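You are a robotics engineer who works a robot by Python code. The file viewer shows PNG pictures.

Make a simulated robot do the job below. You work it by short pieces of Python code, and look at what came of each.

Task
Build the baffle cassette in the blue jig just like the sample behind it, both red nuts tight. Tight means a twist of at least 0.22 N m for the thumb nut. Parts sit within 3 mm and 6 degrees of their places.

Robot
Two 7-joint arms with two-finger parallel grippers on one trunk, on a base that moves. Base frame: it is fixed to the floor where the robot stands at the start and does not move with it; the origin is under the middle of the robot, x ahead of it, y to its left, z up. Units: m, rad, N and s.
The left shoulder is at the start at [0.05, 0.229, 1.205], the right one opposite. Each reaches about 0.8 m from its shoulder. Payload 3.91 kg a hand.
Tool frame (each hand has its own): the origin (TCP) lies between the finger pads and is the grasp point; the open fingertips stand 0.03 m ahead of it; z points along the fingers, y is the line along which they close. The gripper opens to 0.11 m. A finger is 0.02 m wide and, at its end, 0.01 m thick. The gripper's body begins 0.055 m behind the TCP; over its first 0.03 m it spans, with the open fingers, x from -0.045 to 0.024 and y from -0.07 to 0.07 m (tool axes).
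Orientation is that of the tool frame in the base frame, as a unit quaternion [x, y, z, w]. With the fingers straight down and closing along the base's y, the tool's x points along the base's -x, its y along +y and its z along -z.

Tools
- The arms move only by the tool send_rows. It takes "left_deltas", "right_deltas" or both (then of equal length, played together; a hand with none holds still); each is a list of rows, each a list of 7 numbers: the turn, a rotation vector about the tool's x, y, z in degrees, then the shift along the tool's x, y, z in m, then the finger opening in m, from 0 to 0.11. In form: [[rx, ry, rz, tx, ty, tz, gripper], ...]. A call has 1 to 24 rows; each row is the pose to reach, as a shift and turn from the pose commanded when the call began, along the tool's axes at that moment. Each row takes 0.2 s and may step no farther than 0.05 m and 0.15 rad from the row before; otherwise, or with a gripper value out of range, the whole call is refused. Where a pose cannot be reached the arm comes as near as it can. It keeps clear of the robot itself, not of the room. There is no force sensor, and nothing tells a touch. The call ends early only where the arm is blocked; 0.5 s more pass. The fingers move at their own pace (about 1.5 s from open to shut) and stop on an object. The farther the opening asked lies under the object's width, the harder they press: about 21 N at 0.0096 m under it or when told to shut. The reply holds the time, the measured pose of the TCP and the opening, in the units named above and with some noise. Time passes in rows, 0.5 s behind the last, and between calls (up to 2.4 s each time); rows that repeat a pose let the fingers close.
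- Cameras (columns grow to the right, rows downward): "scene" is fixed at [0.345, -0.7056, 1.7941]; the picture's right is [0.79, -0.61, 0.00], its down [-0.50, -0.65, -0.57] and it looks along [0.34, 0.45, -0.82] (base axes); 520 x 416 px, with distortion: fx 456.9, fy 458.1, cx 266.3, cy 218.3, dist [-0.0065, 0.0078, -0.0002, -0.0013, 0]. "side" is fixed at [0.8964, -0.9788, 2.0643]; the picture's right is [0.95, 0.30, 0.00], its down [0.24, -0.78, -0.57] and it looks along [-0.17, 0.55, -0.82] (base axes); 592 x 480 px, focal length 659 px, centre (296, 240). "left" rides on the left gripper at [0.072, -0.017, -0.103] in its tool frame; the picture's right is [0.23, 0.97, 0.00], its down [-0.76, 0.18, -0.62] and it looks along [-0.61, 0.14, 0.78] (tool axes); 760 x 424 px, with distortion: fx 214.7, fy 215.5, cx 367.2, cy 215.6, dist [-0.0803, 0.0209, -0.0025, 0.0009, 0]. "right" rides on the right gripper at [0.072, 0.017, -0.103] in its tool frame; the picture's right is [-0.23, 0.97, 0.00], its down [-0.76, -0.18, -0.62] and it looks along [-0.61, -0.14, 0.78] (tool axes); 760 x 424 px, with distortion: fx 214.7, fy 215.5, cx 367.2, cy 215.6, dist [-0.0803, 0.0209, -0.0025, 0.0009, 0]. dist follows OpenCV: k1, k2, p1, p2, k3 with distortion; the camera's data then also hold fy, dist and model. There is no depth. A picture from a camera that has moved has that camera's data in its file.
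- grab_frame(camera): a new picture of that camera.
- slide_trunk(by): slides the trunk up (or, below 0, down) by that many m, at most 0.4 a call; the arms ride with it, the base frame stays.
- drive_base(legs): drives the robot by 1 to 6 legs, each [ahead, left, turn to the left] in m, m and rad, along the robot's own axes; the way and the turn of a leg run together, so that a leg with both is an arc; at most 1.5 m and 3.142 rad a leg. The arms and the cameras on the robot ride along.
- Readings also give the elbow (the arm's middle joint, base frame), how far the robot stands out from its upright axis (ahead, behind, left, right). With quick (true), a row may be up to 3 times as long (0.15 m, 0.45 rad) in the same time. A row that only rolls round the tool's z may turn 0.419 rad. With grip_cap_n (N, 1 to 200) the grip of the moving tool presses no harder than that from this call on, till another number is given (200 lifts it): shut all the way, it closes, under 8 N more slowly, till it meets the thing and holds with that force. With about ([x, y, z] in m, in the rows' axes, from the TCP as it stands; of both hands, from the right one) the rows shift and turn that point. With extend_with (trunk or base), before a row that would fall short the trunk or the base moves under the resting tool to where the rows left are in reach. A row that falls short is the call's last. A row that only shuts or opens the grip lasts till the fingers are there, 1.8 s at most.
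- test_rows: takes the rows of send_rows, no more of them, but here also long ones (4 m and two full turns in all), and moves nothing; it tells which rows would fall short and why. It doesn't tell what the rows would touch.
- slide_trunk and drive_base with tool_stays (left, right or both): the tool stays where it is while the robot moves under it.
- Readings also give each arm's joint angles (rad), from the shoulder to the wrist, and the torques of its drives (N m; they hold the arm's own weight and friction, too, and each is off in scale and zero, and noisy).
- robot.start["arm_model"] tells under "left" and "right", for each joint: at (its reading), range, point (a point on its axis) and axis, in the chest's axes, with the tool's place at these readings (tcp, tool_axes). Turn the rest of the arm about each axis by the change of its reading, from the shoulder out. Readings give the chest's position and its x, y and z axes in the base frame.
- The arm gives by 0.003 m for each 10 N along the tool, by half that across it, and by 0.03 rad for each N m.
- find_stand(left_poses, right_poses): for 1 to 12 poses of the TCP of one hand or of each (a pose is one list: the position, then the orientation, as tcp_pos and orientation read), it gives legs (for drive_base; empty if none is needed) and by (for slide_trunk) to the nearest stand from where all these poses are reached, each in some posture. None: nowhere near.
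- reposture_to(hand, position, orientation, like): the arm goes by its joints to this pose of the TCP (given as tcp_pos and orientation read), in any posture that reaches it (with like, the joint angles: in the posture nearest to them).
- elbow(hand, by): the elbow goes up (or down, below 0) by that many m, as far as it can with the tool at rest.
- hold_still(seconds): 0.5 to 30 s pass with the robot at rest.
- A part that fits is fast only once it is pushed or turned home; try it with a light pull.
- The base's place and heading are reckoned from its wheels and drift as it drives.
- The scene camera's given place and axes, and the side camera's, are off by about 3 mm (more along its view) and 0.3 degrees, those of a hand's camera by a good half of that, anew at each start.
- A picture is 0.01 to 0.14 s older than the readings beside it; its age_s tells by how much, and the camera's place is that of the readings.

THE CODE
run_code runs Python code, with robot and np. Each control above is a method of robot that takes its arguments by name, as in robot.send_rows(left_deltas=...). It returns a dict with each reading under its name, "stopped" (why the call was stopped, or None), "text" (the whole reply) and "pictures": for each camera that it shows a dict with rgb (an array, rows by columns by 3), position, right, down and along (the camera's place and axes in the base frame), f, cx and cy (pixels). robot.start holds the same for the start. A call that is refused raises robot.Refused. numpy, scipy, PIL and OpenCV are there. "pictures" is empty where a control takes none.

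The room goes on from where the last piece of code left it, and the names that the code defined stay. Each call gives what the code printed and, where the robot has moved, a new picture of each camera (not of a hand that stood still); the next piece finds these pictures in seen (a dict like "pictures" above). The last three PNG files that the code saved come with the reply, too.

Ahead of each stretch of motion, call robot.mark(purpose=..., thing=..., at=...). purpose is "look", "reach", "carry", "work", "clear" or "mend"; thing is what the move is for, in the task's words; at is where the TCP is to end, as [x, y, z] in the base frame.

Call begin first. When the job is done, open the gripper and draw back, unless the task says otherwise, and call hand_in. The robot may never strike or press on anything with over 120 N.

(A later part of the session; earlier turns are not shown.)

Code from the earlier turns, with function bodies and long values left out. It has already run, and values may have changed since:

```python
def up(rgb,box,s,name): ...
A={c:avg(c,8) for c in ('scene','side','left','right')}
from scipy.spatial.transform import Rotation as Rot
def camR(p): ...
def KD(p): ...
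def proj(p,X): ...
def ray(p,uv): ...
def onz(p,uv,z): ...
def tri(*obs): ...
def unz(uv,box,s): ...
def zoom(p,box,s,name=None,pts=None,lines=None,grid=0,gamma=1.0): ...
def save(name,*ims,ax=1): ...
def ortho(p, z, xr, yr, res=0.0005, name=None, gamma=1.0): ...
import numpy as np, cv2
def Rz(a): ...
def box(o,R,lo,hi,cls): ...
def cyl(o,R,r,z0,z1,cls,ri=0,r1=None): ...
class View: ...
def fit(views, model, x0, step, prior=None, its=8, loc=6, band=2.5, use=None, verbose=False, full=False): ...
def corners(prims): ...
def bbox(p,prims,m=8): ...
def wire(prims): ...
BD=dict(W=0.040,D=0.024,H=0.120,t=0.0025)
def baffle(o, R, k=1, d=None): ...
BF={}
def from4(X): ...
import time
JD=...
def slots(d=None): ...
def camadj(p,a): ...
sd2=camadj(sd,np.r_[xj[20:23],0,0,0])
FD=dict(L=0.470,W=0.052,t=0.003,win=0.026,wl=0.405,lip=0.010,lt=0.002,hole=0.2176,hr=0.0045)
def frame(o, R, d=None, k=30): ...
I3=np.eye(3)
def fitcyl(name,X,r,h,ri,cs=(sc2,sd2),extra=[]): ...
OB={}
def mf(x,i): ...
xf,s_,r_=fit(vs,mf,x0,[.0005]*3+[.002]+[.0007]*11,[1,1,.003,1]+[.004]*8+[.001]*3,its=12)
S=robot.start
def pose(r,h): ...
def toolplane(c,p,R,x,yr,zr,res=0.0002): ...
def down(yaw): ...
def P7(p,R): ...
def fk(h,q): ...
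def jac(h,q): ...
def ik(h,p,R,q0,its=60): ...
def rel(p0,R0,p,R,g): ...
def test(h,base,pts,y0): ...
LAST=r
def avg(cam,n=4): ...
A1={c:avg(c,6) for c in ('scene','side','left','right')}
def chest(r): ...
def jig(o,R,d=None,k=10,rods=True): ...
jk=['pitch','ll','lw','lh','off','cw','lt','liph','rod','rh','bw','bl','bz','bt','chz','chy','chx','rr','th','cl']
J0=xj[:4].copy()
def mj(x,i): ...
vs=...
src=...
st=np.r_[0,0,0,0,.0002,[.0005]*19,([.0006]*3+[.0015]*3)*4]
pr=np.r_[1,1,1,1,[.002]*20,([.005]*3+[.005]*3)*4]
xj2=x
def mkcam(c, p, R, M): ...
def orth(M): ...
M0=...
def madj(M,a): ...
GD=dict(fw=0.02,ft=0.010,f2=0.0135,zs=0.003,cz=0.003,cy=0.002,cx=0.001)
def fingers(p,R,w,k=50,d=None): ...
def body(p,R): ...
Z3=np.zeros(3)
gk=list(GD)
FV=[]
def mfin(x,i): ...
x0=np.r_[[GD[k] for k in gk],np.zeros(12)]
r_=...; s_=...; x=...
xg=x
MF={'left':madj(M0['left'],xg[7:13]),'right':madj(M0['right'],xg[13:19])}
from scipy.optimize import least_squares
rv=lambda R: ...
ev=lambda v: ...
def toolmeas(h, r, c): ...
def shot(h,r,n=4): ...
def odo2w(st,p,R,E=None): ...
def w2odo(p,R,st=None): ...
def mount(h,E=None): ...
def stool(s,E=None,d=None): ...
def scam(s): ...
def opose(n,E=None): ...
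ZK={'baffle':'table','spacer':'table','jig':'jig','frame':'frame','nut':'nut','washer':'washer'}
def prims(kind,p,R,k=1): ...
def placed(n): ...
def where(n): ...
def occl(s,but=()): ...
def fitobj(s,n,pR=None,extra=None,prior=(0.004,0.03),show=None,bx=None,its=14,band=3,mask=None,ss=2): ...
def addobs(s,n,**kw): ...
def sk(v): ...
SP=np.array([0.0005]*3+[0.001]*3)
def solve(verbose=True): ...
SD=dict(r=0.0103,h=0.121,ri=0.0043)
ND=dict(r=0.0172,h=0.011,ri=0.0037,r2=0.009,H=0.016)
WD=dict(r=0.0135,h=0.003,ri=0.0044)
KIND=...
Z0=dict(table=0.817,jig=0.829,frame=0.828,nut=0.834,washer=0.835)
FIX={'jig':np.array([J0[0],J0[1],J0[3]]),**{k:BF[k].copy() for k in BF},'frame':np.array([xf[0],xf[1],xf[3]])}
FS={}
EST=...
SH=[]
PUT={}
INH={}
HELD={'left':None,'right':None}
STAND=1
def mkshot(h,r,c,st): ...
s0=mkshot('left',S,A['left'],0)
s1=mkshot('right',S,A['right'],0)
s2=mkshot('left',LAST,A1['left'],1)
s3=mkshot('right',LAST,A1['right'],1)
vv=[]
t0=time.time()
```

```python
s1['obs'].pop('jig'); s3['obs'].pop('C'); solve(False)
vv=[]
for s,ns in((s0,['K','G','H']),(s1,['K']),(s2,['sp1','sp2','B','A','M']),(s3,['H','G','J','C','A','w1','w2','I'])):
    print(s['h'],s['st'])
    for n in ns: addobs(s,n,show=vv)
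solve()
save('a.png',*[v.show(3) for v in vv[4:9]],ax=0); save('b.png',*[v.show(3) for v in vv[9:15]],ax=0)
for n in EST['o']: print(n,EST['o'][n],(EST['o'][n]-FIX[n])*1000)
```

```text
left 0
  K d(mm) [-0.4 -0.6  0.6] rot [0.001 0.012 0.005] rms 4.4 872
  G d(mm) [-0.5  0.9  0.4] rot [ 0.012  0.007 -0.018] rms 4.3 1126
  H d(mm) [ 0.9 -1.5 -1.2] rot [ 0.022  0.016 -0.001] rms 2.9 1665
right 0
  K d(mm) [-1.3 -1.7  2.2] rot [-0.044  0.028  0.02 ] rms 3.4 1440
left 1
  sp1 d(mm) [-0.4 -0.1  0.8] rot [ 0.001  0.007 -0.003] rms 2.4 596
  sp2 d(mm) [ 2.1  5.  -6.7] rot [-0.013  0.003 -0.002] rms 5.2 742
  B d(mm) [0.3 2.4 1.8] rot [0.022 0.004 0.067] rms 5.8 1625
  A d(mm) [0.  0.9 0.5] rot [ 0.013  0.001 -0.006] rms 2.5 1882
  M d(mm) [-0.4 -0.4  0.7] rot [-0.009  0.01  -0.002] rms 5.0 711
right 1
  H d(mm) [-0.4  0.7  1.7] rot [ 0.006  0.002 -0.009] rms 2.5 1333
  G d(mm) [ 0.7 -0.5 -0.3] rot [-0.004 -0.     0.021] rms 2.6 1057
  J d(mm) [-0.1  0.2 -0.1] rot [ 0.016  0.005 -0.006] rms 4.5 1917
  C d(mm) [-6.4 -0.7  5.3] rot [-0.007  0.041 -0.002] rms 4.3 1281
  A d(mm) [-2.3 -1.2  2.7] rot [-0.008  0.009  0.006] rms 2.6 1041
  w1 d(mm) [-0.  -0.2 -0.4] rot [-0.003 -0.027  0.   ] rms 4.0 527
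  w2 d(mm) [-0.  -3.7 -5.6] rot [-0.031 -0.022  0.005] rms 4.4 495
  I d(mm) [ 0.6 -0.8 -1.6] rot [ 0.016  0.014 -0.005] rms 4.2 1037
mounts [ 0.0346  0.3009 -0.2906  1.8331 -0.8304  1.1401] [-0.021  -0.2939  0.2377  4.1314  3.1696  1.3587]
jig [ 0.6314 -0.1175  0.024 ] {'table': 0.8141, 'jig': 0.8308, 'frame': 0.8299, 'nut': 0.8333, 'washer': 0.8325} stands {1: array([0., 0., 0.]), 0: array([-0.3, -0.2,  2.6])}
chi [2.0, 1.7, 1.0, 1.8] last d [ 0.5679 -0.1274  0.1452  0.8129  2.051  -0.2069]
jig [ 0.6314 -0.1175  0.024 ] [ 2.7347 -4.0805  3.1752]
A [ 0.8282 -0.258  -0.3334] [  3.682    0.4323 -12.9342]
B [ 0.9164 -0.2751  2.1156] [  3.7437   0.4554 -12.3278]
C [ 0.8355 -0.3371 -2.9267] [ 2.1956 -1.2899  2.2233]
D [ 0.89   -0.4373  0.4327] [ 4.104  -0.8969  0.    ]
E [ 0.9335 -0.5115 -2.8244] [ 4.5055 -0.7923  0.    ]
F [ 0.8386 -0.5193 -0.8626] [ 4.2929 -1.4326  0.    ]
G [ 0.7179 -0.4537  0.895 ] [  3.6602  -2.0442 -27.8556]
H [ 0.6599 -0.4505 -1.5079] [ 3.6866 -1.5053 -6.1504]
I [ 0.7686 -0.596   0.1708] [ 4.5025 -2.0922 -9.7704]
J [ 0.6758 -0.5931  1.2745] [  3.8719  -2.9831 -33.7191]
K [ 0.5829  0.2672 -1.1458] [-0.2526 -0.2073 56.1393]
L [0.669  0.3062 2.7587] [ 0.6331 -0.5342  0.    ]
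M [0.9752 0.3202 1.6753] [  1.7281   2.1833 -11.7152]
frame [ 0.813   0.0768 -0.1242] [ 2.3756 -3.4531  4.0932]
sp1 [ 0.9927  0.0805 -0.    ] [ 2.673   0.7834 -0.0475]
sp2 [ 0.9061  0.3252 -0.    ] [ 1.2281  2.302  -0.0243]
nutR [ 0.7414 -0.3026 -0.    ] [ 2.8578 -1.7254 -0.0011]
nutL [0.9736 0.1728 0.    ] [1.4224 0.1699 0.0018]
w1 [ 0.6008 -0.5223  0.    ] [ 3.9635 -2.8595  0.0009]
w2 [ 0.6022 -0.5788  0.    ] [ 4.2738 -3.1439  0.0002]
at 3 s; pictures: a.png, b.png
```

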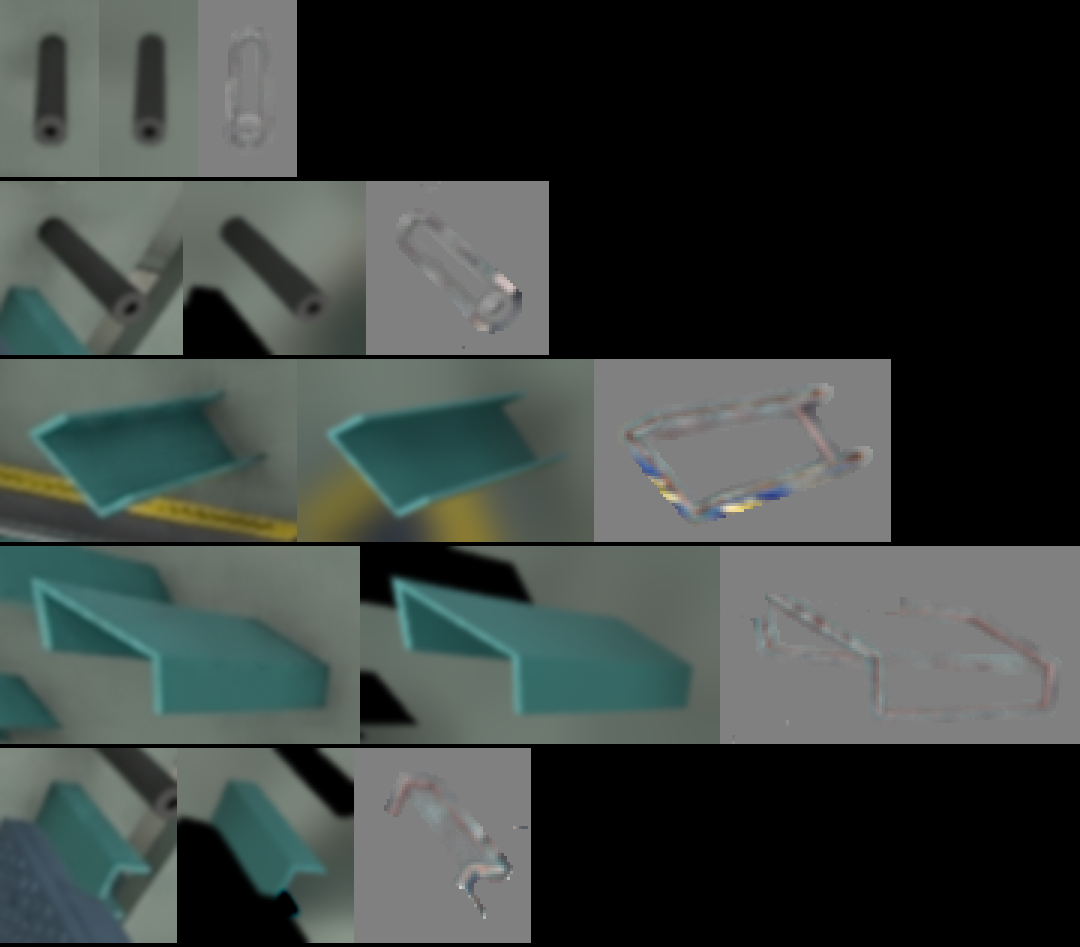

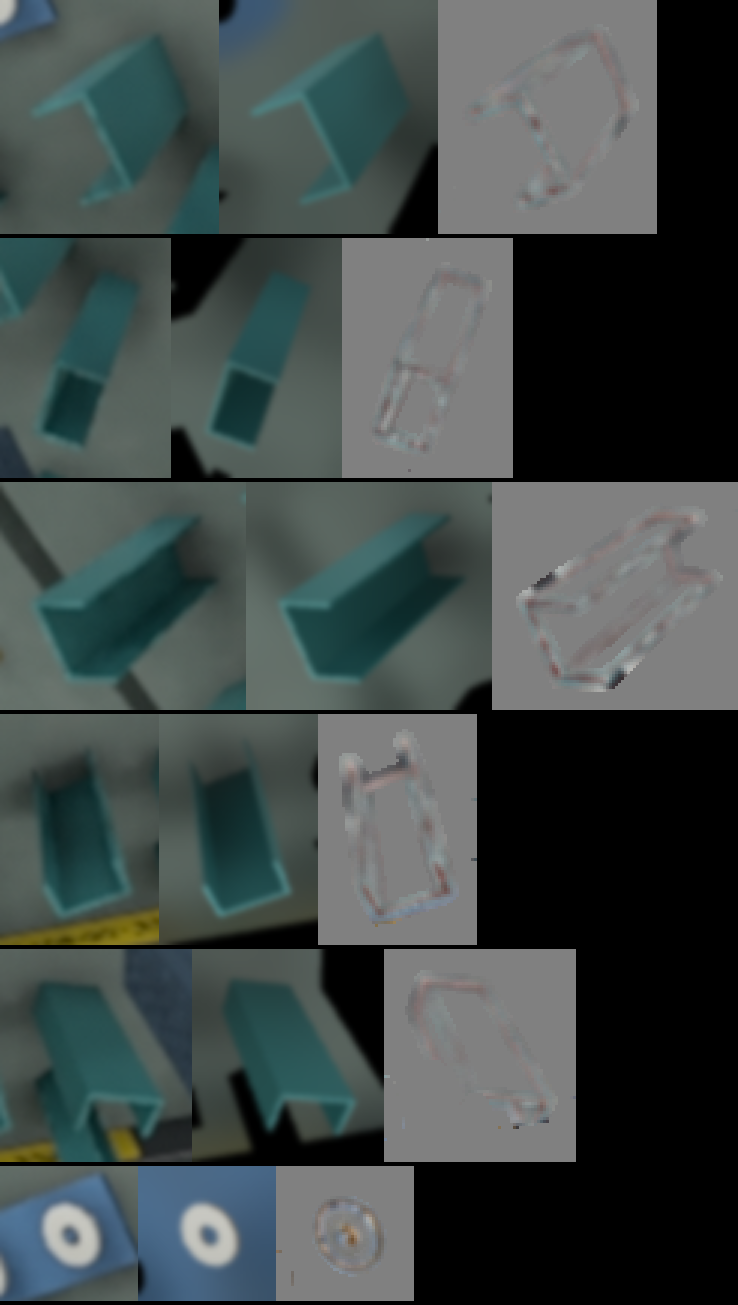

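```python
s3['obs'].pop('C'); s2['obs'].pop('sp2'); s1['obs'].pop('K')
open('/workdir/mv.py','w').write('''
def st2pose(s): return np.array(s[:3],float),ev([s[4],s[5],0])@down(s[3])
def pose2st(p,R,g,yaw0):
    z=R[:,2]; ax=np.cross([0,0,-1.],z); n=np.linalg.norm(ax); e=ax/max(n,1e-12)*np.arctan2(n,-z[2])
    x=(ev(-e)@R)[:,0]; y=np.arctan2(x[1],x[0]); y+=2*np.pi*np.round((yaw0-y)/(2*np.pi))
    return np.r_[p,y,e[:2],g]
def dense(W,rad):
    W=[np.array(w,float) for w in W]; out=[W[0]]
    if np.isscalar(rad): rad=[rad]*(len(W)-2)
    for i in range(1,len(W)-1):
        a,b,c=W[i-1],W[i],W[i+1]; r=rad[i-1]; r1,r2=(r,r) if np.isscalar(r) else r
        f1=min(r1/max(np.linalg.norm((b-a)[:3]),1e-6),1.0 if i==1 else 0.5); f2=min(r2/max(np.linalg.norm((c-b)[:3]),1e-6),1.0 if i==len(W)-2 else 0.5)
        p0=b+(a-b)*f1; p2=b+(c-b)*f2
        out+=list(np.linspace(out[-1],p0,30)[1:])
        for t in np.linspace(0,1,30)[1:]: out.append((1-t)**2*p0+2*t*(1-t)*b+t*t*p2)
    out+=list(np.linspace(out[-1],W[-1],30)[1:]); return np.array(out)
def sample(D,v=0.042,w=0.135,n=None,nmax=24,e0=1.0,e1=2.0):
    d=np.diff(D[:,:7],axis=0); c=np.maximum(np.linalg.norm(d[:,:3],axis=1)/v,np.linalg.norm(d[:,3:6],axis=1)/w)+1e-9; s=np.r_[0,np.cumsum(c)]; L=s[-1]
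    if n is None:
        n=int(np.ceil(L+(e0+e1)/2))
        if n>nmax and L*0.92+0.5<=nmax: n=nmax; e0=0.3; e1=0.7
    t=np.linspace(0,n,n*50+1); vel=np.minimum(1,np.minimum(t/max(e0,1e-6),(n-t)/max(e1,1e-6))); u=np.cumsum(vel); u=(u/u[-1]*L)[50::50]
    return np.stack([np.interp(u,s,D[:,k]) for k in range(D.shape[1])],1)
def mkrows(h,Q):
    p0,R0=CMD[h]; return [rel(p0,R0,*st2pose(q),float(np.clip(q[6],0,0.11))) for q in Q]
LOG=[]
def send(Qs,check=True,**kw):
    global LAST
    n=len(next(iter(Qs.values())))
    for i in range(0,n,24):
        rows={h+'_deltas':mkrows(h,Q[i:i+24]) for h,Q in Qs.items()}
        if check:
            t=robot.test_rows(**rows)
            if 'every row is in reach' not in t['text']: raise RuntimeError(t['text'])
        r=robot.send_rows(**rows,**kw); LAST=r
        for h,Q in Qs.items():
            CS[h]=np.array(Q[i:i+24][-1]); CMD[h]=st2pose(CS[h]); p,R=pose(r,h); q=r[h+'_joint angles']
            LOG.append((h,CS[h].copy(),{k:v for k,v in r.items() if k!='pictures'}))
            print(h,'t',r['time'],'n',len(Q[i:i+24]),'at',p,'err mm',np.round((p-CMD[h][0])*1000,1),'mrad',np.round(rv(R@CMD[h][1].T)*1000),'w',r[h+'_gripper_width'],'q',q,'tq',r[h+'_joint torques'],'chest z',r['chest position'][2])
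        if r['stopped']: print(r['text']); raise RuntimeError('stopped: '+str(r['stopped']))
    return r
def S_(p,yaw,g,e=(0,0)): return np.r_[p,yaw,e,g]
def go(h,*W,rad=0.05,check=True,kw={},**k):
    return send({h:sample(dense([CS[h],*W],rad),**k)},check,**kw)
def grip(h,g,n=1,**kw):
    q=CS[h].copy(); q[6]=g; return send({h:np.array([q]*n)},False,**kw)
''')
exec(open('/workdir/mv.py').read())
CS={};CMD={}
for h,s,y0 in(('left',s2,-np.pi),('right',s3,np.pi)):
    CS[h]=pose2st(s['p'],s['R'],0.11,y0); CS[h][4:6]=0; CMD[h]=st2pose(CS[h]); print(CS[h])
def wrap(a,c): return a+2*np.pi*np.round((c-a)/(2*np.pi))
a=EST['o']['L']; yaw=wrap(a[2]+np.pi/2,-2)
robot.mark(purpose='reach',thing='baffle',at=[float(a[0]),float(a[1]),0.942])
r=go('left',S_([a[0],a[1],1.07],yaw,0.02),S_([a[0],a[1],0.996],yaw,0.02),rad=[(0.15,0.06)])
print(r['text'],list(r['pictures']))
s=shot('left',r); vv=[]
for n in('L','K'): addobs(s,n,show=vv)
save('a.png',*[v.show(4) for v in vv],ax=0)
```

```text
[ 0.8534  0.0547  1.1724 -3.1381  0.      0.      0.11  ]
[ 0.6745 -0.3533  1.0897  3.1462  0.      0.      0.11  ]
left t 5.5 n 12 at [0.6689 0.3069 0.9958] err mm [-0.1  0.7 -0.2] mrad [3. 2. 3.] w 0.0205 q [1.733, 1.389, -1.827, 2.316, -1.614, 1.484, -1.031] tq [6.96, -1.09, 5.38, 0.5, -0.03, 0.11, 0.04] chest z 1.2059
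time: 5.5
left_tcp_pos: [0.6689, 0.3069, 0.9958]
left_orientation: [-0.561, 0.828, 0.002, 0.0]
left_gripper_width: 0.0205
left_joint angles: [1.733, 1.389, -1.827, 2.316, -1.614, 1.484, -1.031]
left_joint torques: [6.96, -1.09, 5.38, 0.5, -0.03, 0.11, 0.04]
left_elbow: [0.4719, 0.5322, 1.2124]
right_tcp_pos: [0.6739, -0.3534, 1.0906]
right_orientation: [-0.002, 1.0, 0.0, 0.0]
right_gripper_width: 0.1099
right_joint angles: [-0.209, 1.751, 0.389, 2.21, -1.325, 1.606, -2.445]
right_joint torques: [5.68, 9.61, 4.96, -1.09, 0.02, -0.02, -0.26]
right_elbow: [0.4341, -0.5315, 1.2642]
left joints allow a turn about the tool's z of: [1.92, -4.014]
trunk travel left (down, up): [-0.425, 0.078]
robot x, y, heading: [0.3495, 0.0013, 0.008]
stands out: [0.382, 0.295, 0.594, 0.601]
chest position: [0.3501, 0.0007, 1.2059]
chest axes: [[1.0, 0.0045, 0.0], [-0.0045, 1.0, 0.0], [0.0, 0.0, 1.0]] []
  L d(mm) [-0.8 -0.1  3.2] rot [-0.     0.003 -0.018] rms 3.1 1845
  K d(mm) [0.3 1.1 3. ] rot [ 0.003 -0.009 -0.041] rms 4.6 2954
at 6 s; pictures: scene, left, side, a.png
```

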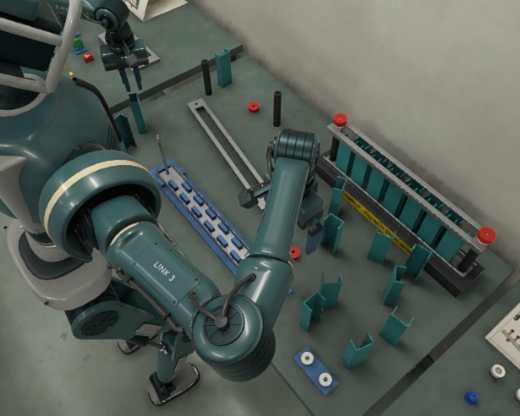

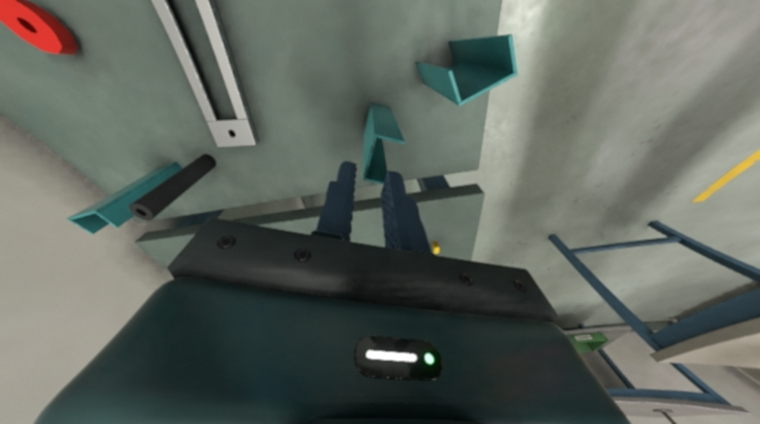

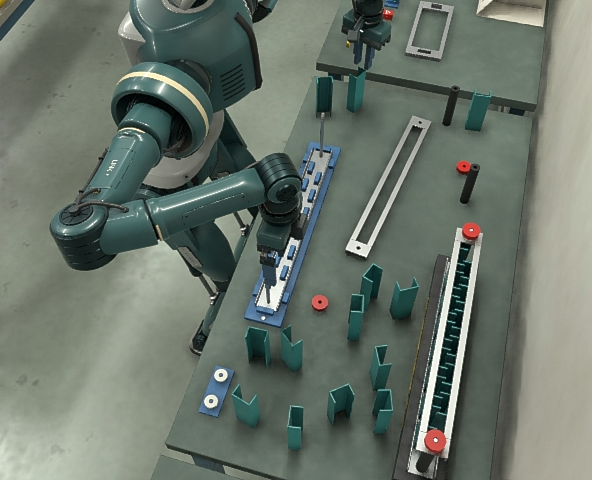

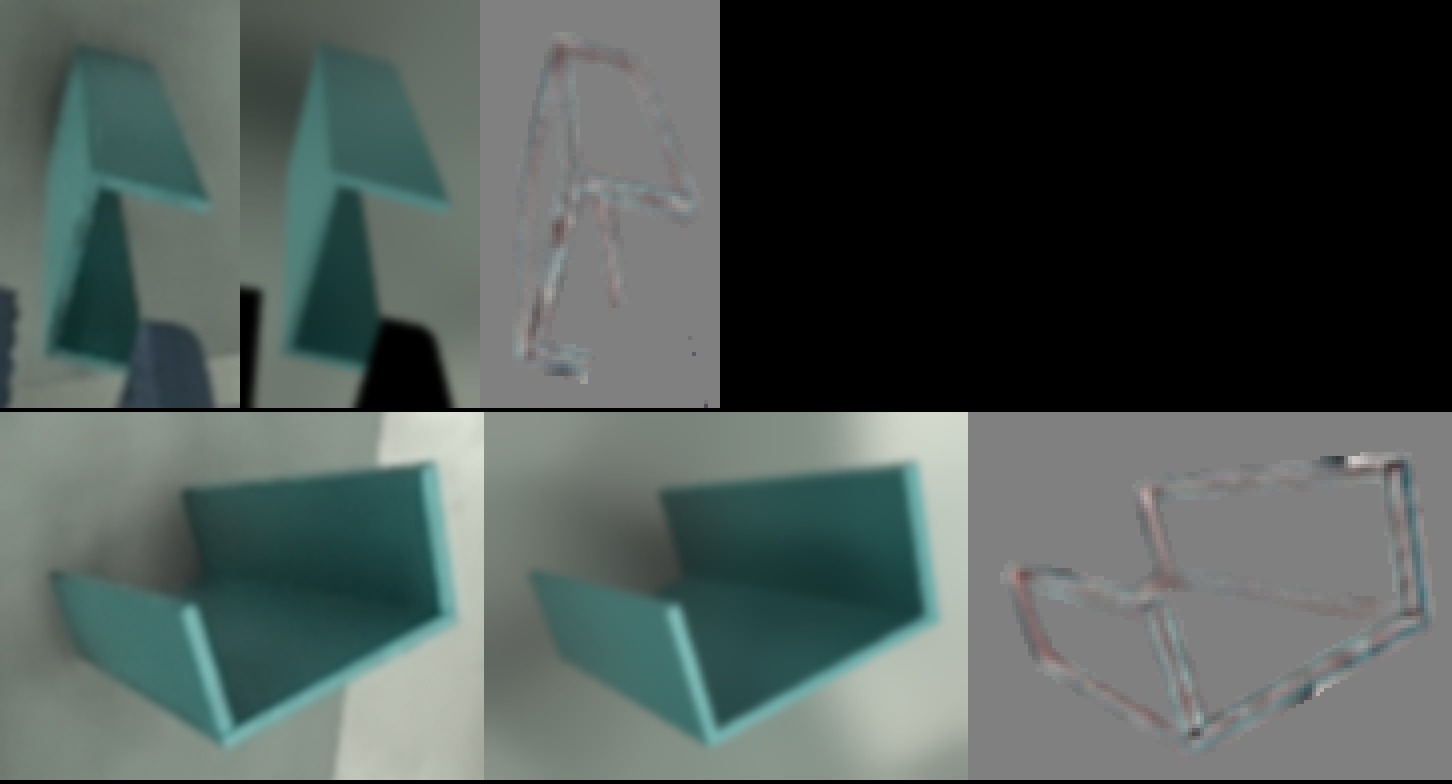

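```python
cam=scam(s); oc=occl(s,('K','L'))
def md(x,i):
    d=dict(W=x[0],D=x[1],H=x[2],t=x[3]); a=x[5+3*i:8+3*i]
    return baffle([a[0],a[1],x[4]],a[2],d=d)+oc, camadj(cam,np.r_[0,0,0,x[11:14]])
x0=np.r_[.0395,.0235,.12,.002,0.817,EST['o']['L'],EST['o']['K'],0,0,0]
for sg in(0.7,0.85,1.0):
    vs=[View(cam,v.box,3,sg) for v in vv]
    x,s_,r_=fit(vs,md,x0,[.0003]*4+[0]+[.0003,.0003,.01]*2+[.001]*3,[1]*11+[.002]*3,its=14,loc=6,band=3)
    print(sg,x,s_[:4]*1000,r_)
# fingers at this opening
q=mkcam(s['c'],Z3,I3,MF['left']); v=View(q,(305,150,440,245),3,0.9)
x,s_,r_=fit([v],lambda x,i:(fingers(Z3,I3,x[3])+body(Z3,I3),mkcam(q,Z3,I3,madj(MF['left'],np.r_[x[:3],0,0,0]))),[0,0,0,0.0205],[.0002]*4,[.001]*4,its=15)
print(x*1000,r_); save('a.png',v.show(4)); zoom(s['c'],(300,95,450,255),7,'b.png',gamma=0.6)
```

```text
0.7 [ 0.0397  0.0236  0.1209  0.0023  0.817   0.6683  0.3056  2.7432  0.583   0.2676 -1.1848 -0.0019 -0.0007  0.0014] [0.0359 0.0294 0.0998 0.0162] [2.73 3.58]
0.85 [ 0.0396  0.0235  0.1212  0.0023  0.817   0.6685  0.3052  2.7407  0.5834  0.2674 -1.1852 -0.0029 -0.0019  0.0008] [0.0383 0.0293 0.1112 0.0156] [2.59 3.23]
1.0 [ 0.0396  0.0235  0.1215  0.0022  0.817   0.6686  0.3052  2.7394  0.5835  0.2676 -1.1882 -0.0022 -0.0015 -0.0014] [0.0409 0.0291 0.1205 0.0162] [2.54 3.25]
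[ 0.4468  0.053  -0.8735 21.8035] [6.27]
at 6 s; pictures: a.png, b.png
```

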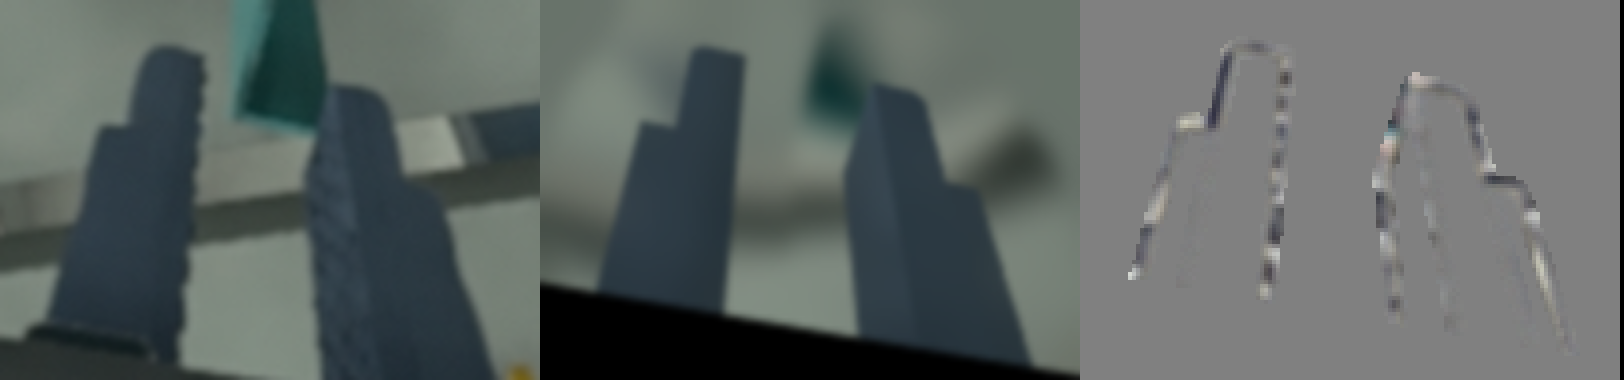

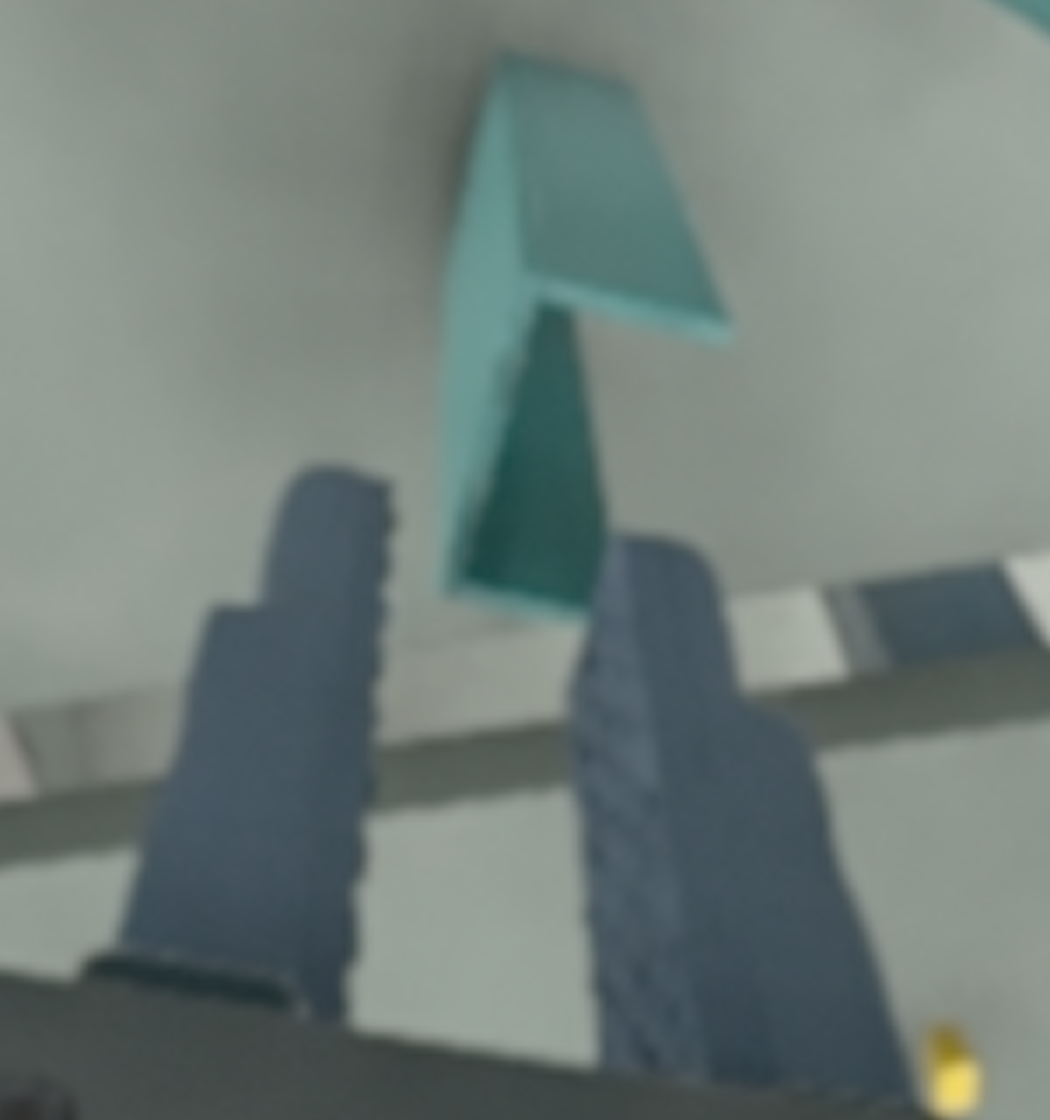

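```python
BD.update(W=0.0396,D=0.0235,H=0.121,t=0.0023); GD.update(ft=0.010,f2=0.0145,fw=0.02)
src=open('/workdir/g.py').read().replace("ss,1.05)","ss,0.9)"); open('/workdir/g.py','w').write(src); exec(src)
import io,contextlib
def quiet(f,*a,**k):
    with contextlib.redirect_stdout(io.StringIO()): return f(*a,**k)
for t in SH:
    for n in list(t['obs']):
        if KIND[n]=='baffle': quiet(addobs,t,n)
for n in('sp2','M'): addobs(s,n)
solve()
def terr(s):
    # true tool pose (odometry frame) minus commanded
    p,R=w2odo(*stool(s),s['st']); return p-s['cmd'][0],rv(R@s['cmd'][1].T)
def aim(h,p,R,g,err=None,yaw0=None):
    p,R=w2odo(p,R)
    if err is not None: p=p-err[0]; R=ev(-err[1])@R
    return pose2st(p,R,g,CS[h][3] if yaw0 is None else yaw0)
print(EST['o']['L'],terr(s))
def grasp_pose(n,side):
    a=EST['o'][n]; return np.array([a[0],a[1],EST['z']['table']+BD['H']+0.006]),down(a[2]+side*np.pi/2)
e=terr(s)
q=aim('left',*grasp_pose('L',1),0.02,(e[0]*0.5,e[1]*0.5)); print(q,CS['left'])
r=go('left',q,v=0.03)
r=grip('left',0.0)
s=shot('left',r); vv=[]; o=fitobj(s,'L',show=vv); p,R=stool(s); print(o['x'],'in hand',(o['world'][0]-p)@R,R.T@o['world'][1])
save('a.png',vv[0].show(4)); zoom(s['c'],(300,95,450,255),6,'b.png',gamma=0.6)
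```

```text
sp2 d(mm) [-1.8 -0.5  3.3] rot [-0.009  0.015 -0.064] rms 2.4 567
  M d(mm) [ 5.1  1.5 -3.6] rot [-0.009  0.027  0.014] rms 2.4 554
mounts [ 0.2621  0.2535 -0.0094  2.2738 -0.5162  0.3588] [ 0.0217 -0.192  -0.0425  2.5009  3.7553  1.3095]
jig [ 0.631  -0.1169  0.0239] {'table': 0.8136, 'jig': 0.8308, 'frame': 0.8301, 'nut': 0.8331, 'washer': 0.833} stands {1: array([0., 0., 0.]), 0: array([-0.4,  0.8,  1.7])}
chi [2.1, 1.0, 1.8, 0.9] last d [ 0.0558 -0.1996 -0.5791  0.0414 -0.3886  0.7193]
[0.6683 0.3062 2.7412] (array([-0.    ,  0.0015,  0.    ]), array([0.0039, 0.0017, 0.0016]))
[ 0.6683  0.3055  0.9406 -1.972  -0.0019 -0.0009  0.02  ] [ 0.669   0.3062  0.996  -1.9536  0.      0.      0.02  ]
left t 6.7 n 4 at [0.6657 0.3069 0.9424] err mm [-2.6  1.4  1.8] mrad [ 1. -5.  4.] w 0.0205 q [1.599, 1.37, -1.895, 2.29, -1.77, 1.34, -1.028] tq [6.05, 0.29, 5.01, 1.43, -0.17, -0.05, 0.09] chest z 1.2059
left t 7.5 n 1 at [0.6656 0.307  0.9421] err mm [-2.7  1.5  1.5] mrad [ 1. -5. -5.] w 0.0021 q [1.597, 1.37, -1.897, 2.29, -1.77, 1.339, -1.037] tq [6.62, 0.26, 5.27, 1.13, -0.11, 0.02, 0.06] chest z 1.2059
[-0.0017 -0.001   0.0029  0.002   0.0002 -0.0007] in hand [0.0019 0.0006 0.1244] [[ 0.0048  1.      0.0015]
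 [ 1.     -0.0048 -0.0063]
 [-0.0063  0.0015 -1.    ]]
at 8 s; pictures: scene, left, side, a.png, b.png
```

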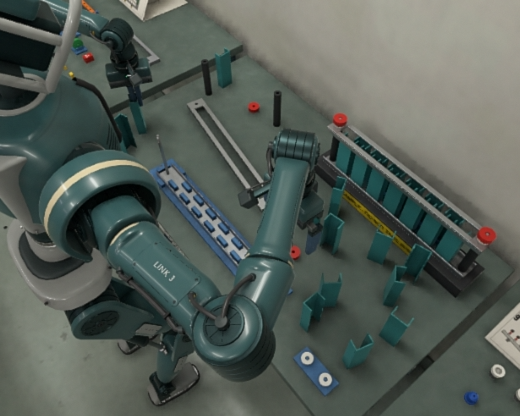

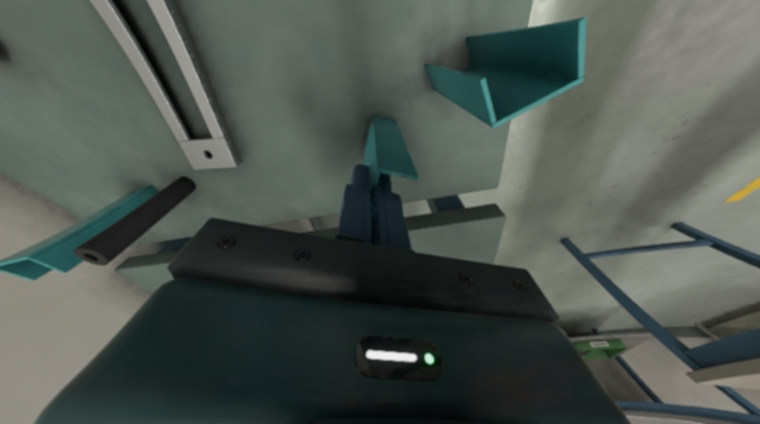

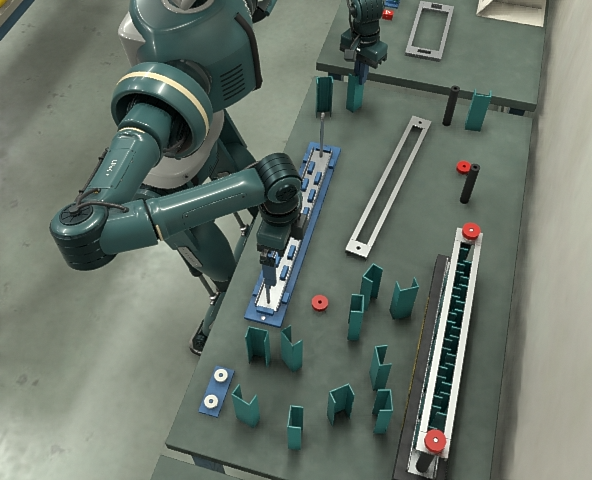

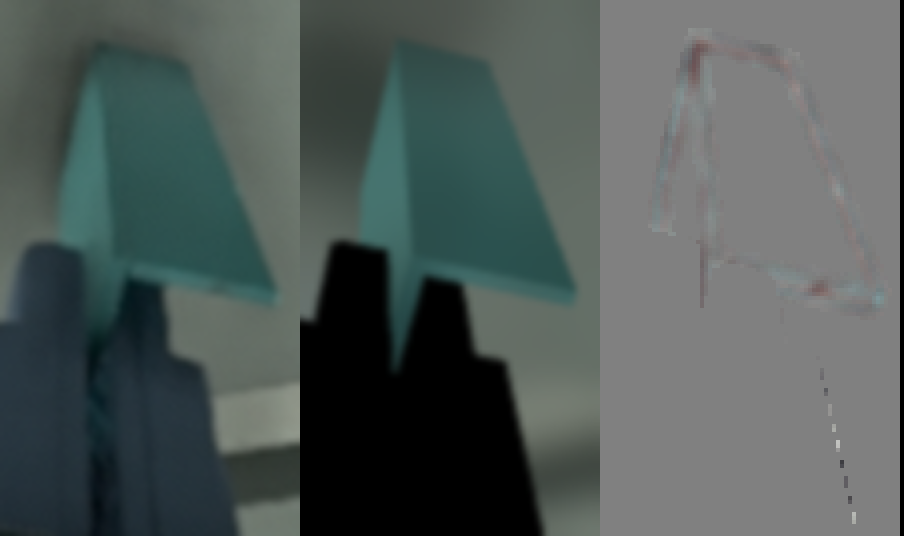

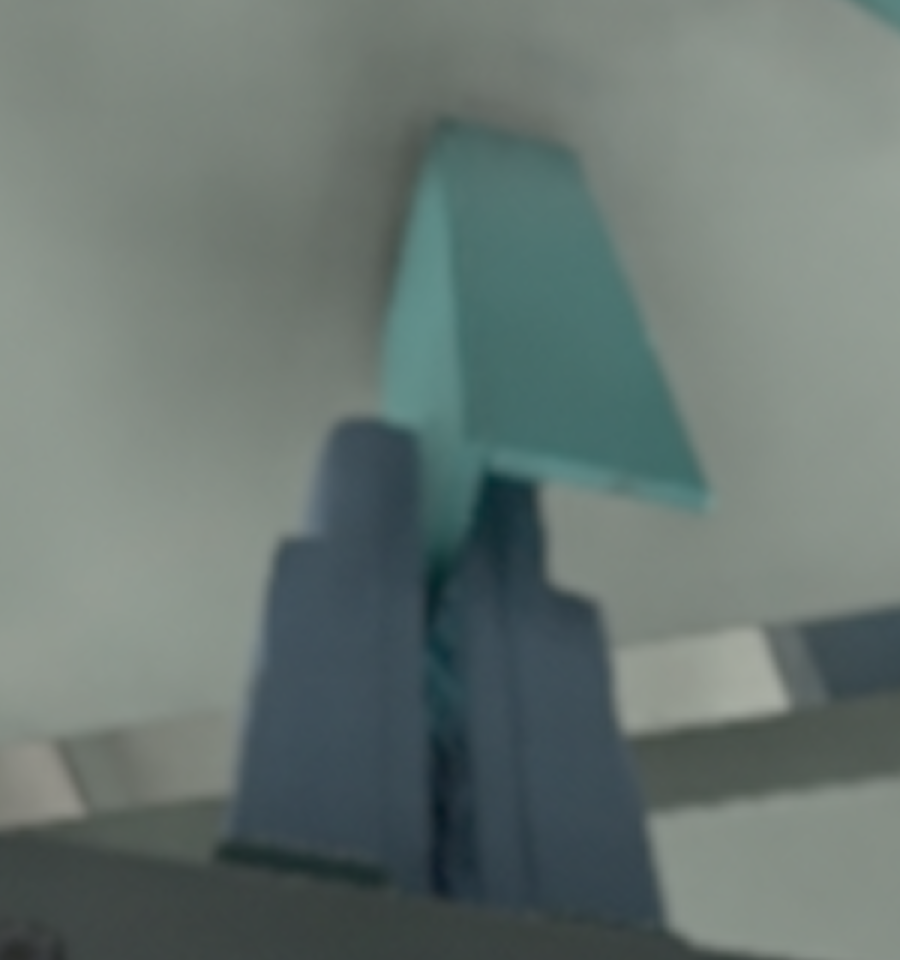

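```python
def fkw(h,r):
    cp,cR=chest(r); pf,Rf,_,_=fk(h,r[h+'_joint angles']); return cp+cR@pf,cR@Rf
for h,c,r in LOG:
    pf,Rf=fkw(h,r); p,R=pose(r,h); pc,Rc=st2pose(c)
    print('fk-cmd',np.round((pf-pc)*1000,1),np.round(rv(Rf@Rc.T)*1000,1),'tcp-cmd',np.round((p-pc)*1000,1),np.round(rv(R@Rc.T)*1000,1))
    J=jac(h,r[h+'_joint angles'])
print(np.round(J,3))
for t in SH[-2:]: print(terr(t))
print(np.linalg.pinv(J)@np.r_[0,0,-0.01,0,0,0])
# refit dims with the hand views at 3 heights
for n in('K','sp2','frame'): addobs(s,n)
solve()
for t in SH:
    for n,o in t['obs'].items():
        if KIND[n] in('baffle','spacer'):
            c=scam(t); pw=c['position']+camR(c).T@o['p']; print(t['h'],n,'range',round(np.linalg.norm(o['p']),3),'z foot',round(pw[2]-0.06,4),'sd',np.round(np.sqrt(np.diag(camR(c).T@o['S'][:3,:3]@camR(c)))*1000,1))
```

```text
fk-cmd [-0.3  0.3 -1.1] [2.6 3.2 2. ] tcp-cmd [-0.1  0.7 -0.2] [3.3 2.2 3. ]
fk-cmd [-0.1  1.2  0.4] [ 0.3 -6.   6.3] tcp-cmd [-2.6  1.4  1.8] [ 0.8 -4.7  4.2]
fk-cmd [-1.1  1.1 -0.6] [-0.1 -2.6 -2.7] tcp-cmd [-2.7  1.5  1.5] [ 0.8 -4.7 -4.6]
[[ 0.266 -0.075  0.261 -0.231 -0.15  -0.112 -0.   ]
 [ 0.     0.261 -0.054 -0.255 -0.109  0.154 -0.   ]
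 [ 0.268 -0.002  0.248  0.053 -0.    -0.001  0.   ]
 [ 0.    -0.026 -0.199 -0.289 -0.573  0.809 -0.004]
 [-1.     0.    -0.98   0.064  0.788  0.588  0.002]
 [ 0.     1.    -0.005 -0.955  0.226  0.002  1.   ]]
(array([-0.    ,  0.0015,  0.    ]), array([0.0039, 0.0017, 0.0016]))
(array([-0.001 ,  0.0016,  0.0003]), array([ 0.0001, -0.0041, -0.0047]))
[-0.0211 -0.0083 -0.0156 -0.0098 -0.026  -0.026   0.0048]
  K d(mm) [ 0.6 -0.9  2.9] rot [ 0.004  0.006 -0.013] rms 3.5 5407
  sp2 d(mm) [-7.1 -3.9  5.5] rot [ 0.016 -0.021  0.008] rms 2.2 384
  frame d(mm) [-0.6 -3.3  0.2] rot [0.007 0.001 0.003] rms 5.2 6632
mounts [-0.0646 -0.0483  0.0895  2.794   0.2871 -0.5089] [-0.0857 -0.367  -0.1099  2.877   3.5863  1.2479]
jig [ 0.6312 -0.1172  0.0238] {'table': 0.8139, 'jig': 0.8309, 'frame': 0.8308, 'nut': 0.8332, 'washer': 0.8335} stands {1: array([0., 0., 0.]), 0: array([-0.4,  0.8,  0.5])}
chi [2.3, 1.0, 1.8, 0.9, 1.3] last d [ 0.1531  0.7117 -0.7877 -0.8312  0.1616  1.133 ]
left K range 0.483 z foot 0.818 sd [1.2 1.9 3.2]
left G range 0.69 z foot 0.8152 sd [2.3 3.9 3.2]
left H range 0.67 z foot 0.813 sd [1.8 3.9 3.2]
left sp1 range 0.453 z foot 0.8148 sd [4.2 0.9 8. ]
left B range 0.526 z foot 0.813 sd [1.1 2.5 3.2]
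left A range 0.499 z foot 0.814 sd [0.5 2.4 3.2]
left M range 0.532 z foot 0.8105 sd [1.7 2.5 3.5]
right H range 0.337 z foot 0.816 sd [0.6 1.  2.6]
right G range 0.358 z foot 0.8115 sd [1.1 1.  2.7]
right J range 0.411 z foot 0.8134 sd [0.7 2.1 2.6]
right A range 0.392 z foot 0.817 sd [1.9 0.8 2.6]
right I range 0.436 z foot 0.8157 sd [1.4 2.1 2.6]
left L range 0.233 z foot 0.8153 sd [0.2 0.6 1.8]
left K range 0.236 z foot 0.8166 sd [0.7 0.3 1.8]
left sp2 range 0.341 z foot 0.8166 sd [4.9 1.8 4.4]
left M range 0.402 z foot 0.8097 sd [2.8 0.8 2.2]
left K range 0.184 z foot 0.8157 sd [0.6 0.3 1.3]
left sp2 range 0.306 z foot 0.8181 sd [4.9 1.8 3.3]
at 8 s; pictures: none, as the robot has not moved
```

```python
def slot(k):
    far=k%2!=0; return np.array([0.0202*(1 if far else -1),k*JD['pitch']/2,0]),Rz(np.pi if far else 0)
def slotw(k):
    pj,Rj=opose('jig'); a,b=slot(k); return pj+Rj@a,Rj@b
def toolfor(n,p,R):
    a,b=INH[n]; Rt=R@b.T; return p-Rt@a,Rt
p,R=stool(s); INH['L']=((o['world'][0]-p)@R,R.T@o['world'][1]); HELD['left']='L'
ps,Rs=slotw(5)
q=aim('left',*toolfor('L',ps+[0,0,0.020],Rs),0.0); print(q)
robot.mark(purpose='carry',thing='baffle',at=[float(v) for v in q[:3]-[0,0,0.02]])
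c=CS['left']
w1=c.copy(); w1[2]=1.02
w2=(c+q)/2; w2[:3]=[0.715,0.11,1.03]
w3=q.copy(); w3[2]=1.03
r=go('left',w1,w2,w3,q,rad=[0.05,0.08,0.03],v=0.038,e1=3)
s=shot('left',r); vv=[]
addobs(s,'jig',show=vv)
p,R=stool(s); o=fitobj(s,'L',pR=(p+R@INH['L'][0],R@INH['L'][1]),show=vv); print(o['x'],'in hand',(o['world'][0]-p)@R,R.T@o['world'][1])
save('a.png',vv[0].show(3),vv[1].show(4),ax=0); zoom(s['c'],(310,0,470,200),6,'b.png',gamma=0.8)
```

```text
[ 0.8252 -0.1874  0.9589 -4.9719  0.0087  0.0071  0.    ]
Traceback (most recent call last):
  File "code25", line 16, in <module>
    r=go('left',w1,w2,w3,q,rad=[0.05,0.08,0.03],v=0.038,e1=3)
RuntimeError: left hand would fall short: row 19, 20, 21, 22, 23, 24 (row 19: joint 7 at its end (1 is at the shoulder); short by 0.021 m and 0.105 rad; no clear posture reaches the last pose from here; it does with the base 0.1 m ahead and 0.0 to the left; it does with the tool turned by [-0.07, -0.262, 0.0] rad about the base axes; with extend_with the robot looks for a place from which the rows are in reach)
at 8 s; pictures: scene, side
```

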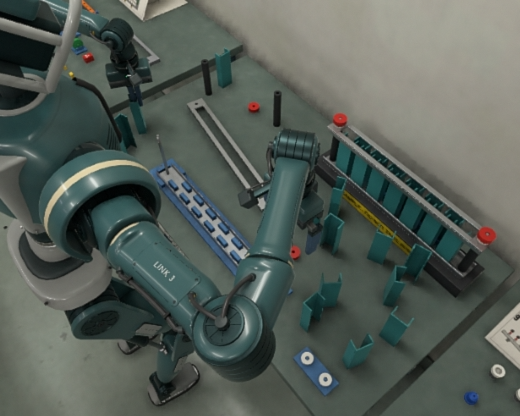

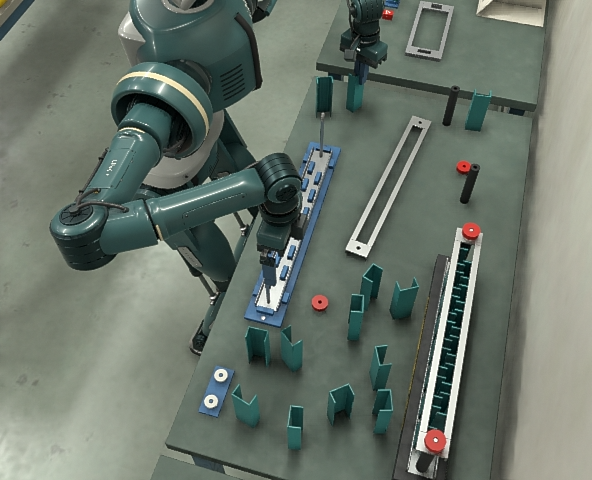

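```python
def inhand(s,n,show=None,first=False):
    p,R=stool(s)
    pR=where(n) if first else (p+R@INH[n][0],R@INH[n][1])
    o=fitobj(s,n,pR=pR,show=show); a,b=(o['world'][0]-p)@R,R.T@o['world'][1]
    print('  in hand',n,np.round(a*1000,1),'up',np.round(b[:,2],4),'n',np.round(b[:,0],3),'rms',round(o['rms'],1),'moved',np.round(o['x'][:3]*1000,1))
    return a,b
def takeb(s,n,show=None):
    a,b=inhand(s,n,show,True)
    assert abs(a[0])<0.006 and abs(a[1])<0.003 and 0.118<a[2]<0.132 and b[2,2]<-0.999 and abs(b[1,0])>0.998
    INH[n]=(a,b); HELD[s['h']]=n; s['held']=n
takeb(s,'L')
q=aim('left',*toolfor('L',ps+[0,0,0.020],Rs),0.0); print(q)
assert np.linalg.norm(q[:3]-[0.648,0.024,0.975])<0.008
robot.mark(purpose='carry',thing='baffle',at=[float(v) for v in q[:3]-[0,0,0.02]])
c=CS['left']
w1=c.copy(); w1[2]=1.02
w2=(c+q)/2; w2[:3]=[0.715,0.11,1.03]
w3=q.copy(); w3[2]=1.03
r=go('left',w1,w2,w3,q,rad=[0.05,0.08,0.03],v=0.038,e1=3)
s=shot('left',r); vv=[]
addobs(s,'jig',show=vv)
ab=inhand(s,'L',vv)
save('a.png',vv[0].show(3),vv[1].show(4),ax=0); zoom(s['c'],(310,0,470,200),6,'b.png',gamma=0.8)
```

```text
in hand L [  1.8   0.2 124.6] up [ 0.0006 -0.0057 -1.    ] n [ 0.006  1.    -0.006] rms 2.9 moved [-1.5  0.   1.6]
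[ 0.6476  0.0257  0.9755 -1.5528 -0.0005 -0.0057  0.    ]
left t 10.6 n 13 at [0.6477 0.0259 0.9755] err mm [0.1 0.2 0. ] mrad [-1. -4. -2.] w 0.0021 q [1.703, 0.326, -1.836, 2.161, -1.6, 1.319, 0.264] tq [10.54, 0.59, 5.65, -0.31, -0.12, 0.02, -0.02] chest z 1.2063
  jig d(mm) [-2.   3.  -1.7] rot [ 0.034  0.023 -0.003] rms 8.9 7633
  in hand L [  1.3   0.1 124.9] up [ 0.0013 -0.0026 -1.    ] n [ 0.018  1.    -0.003] rms 12.8 moved [-0.   0.4 -0.3]
at 11 s; pictures: scene, left, side, b.png
```

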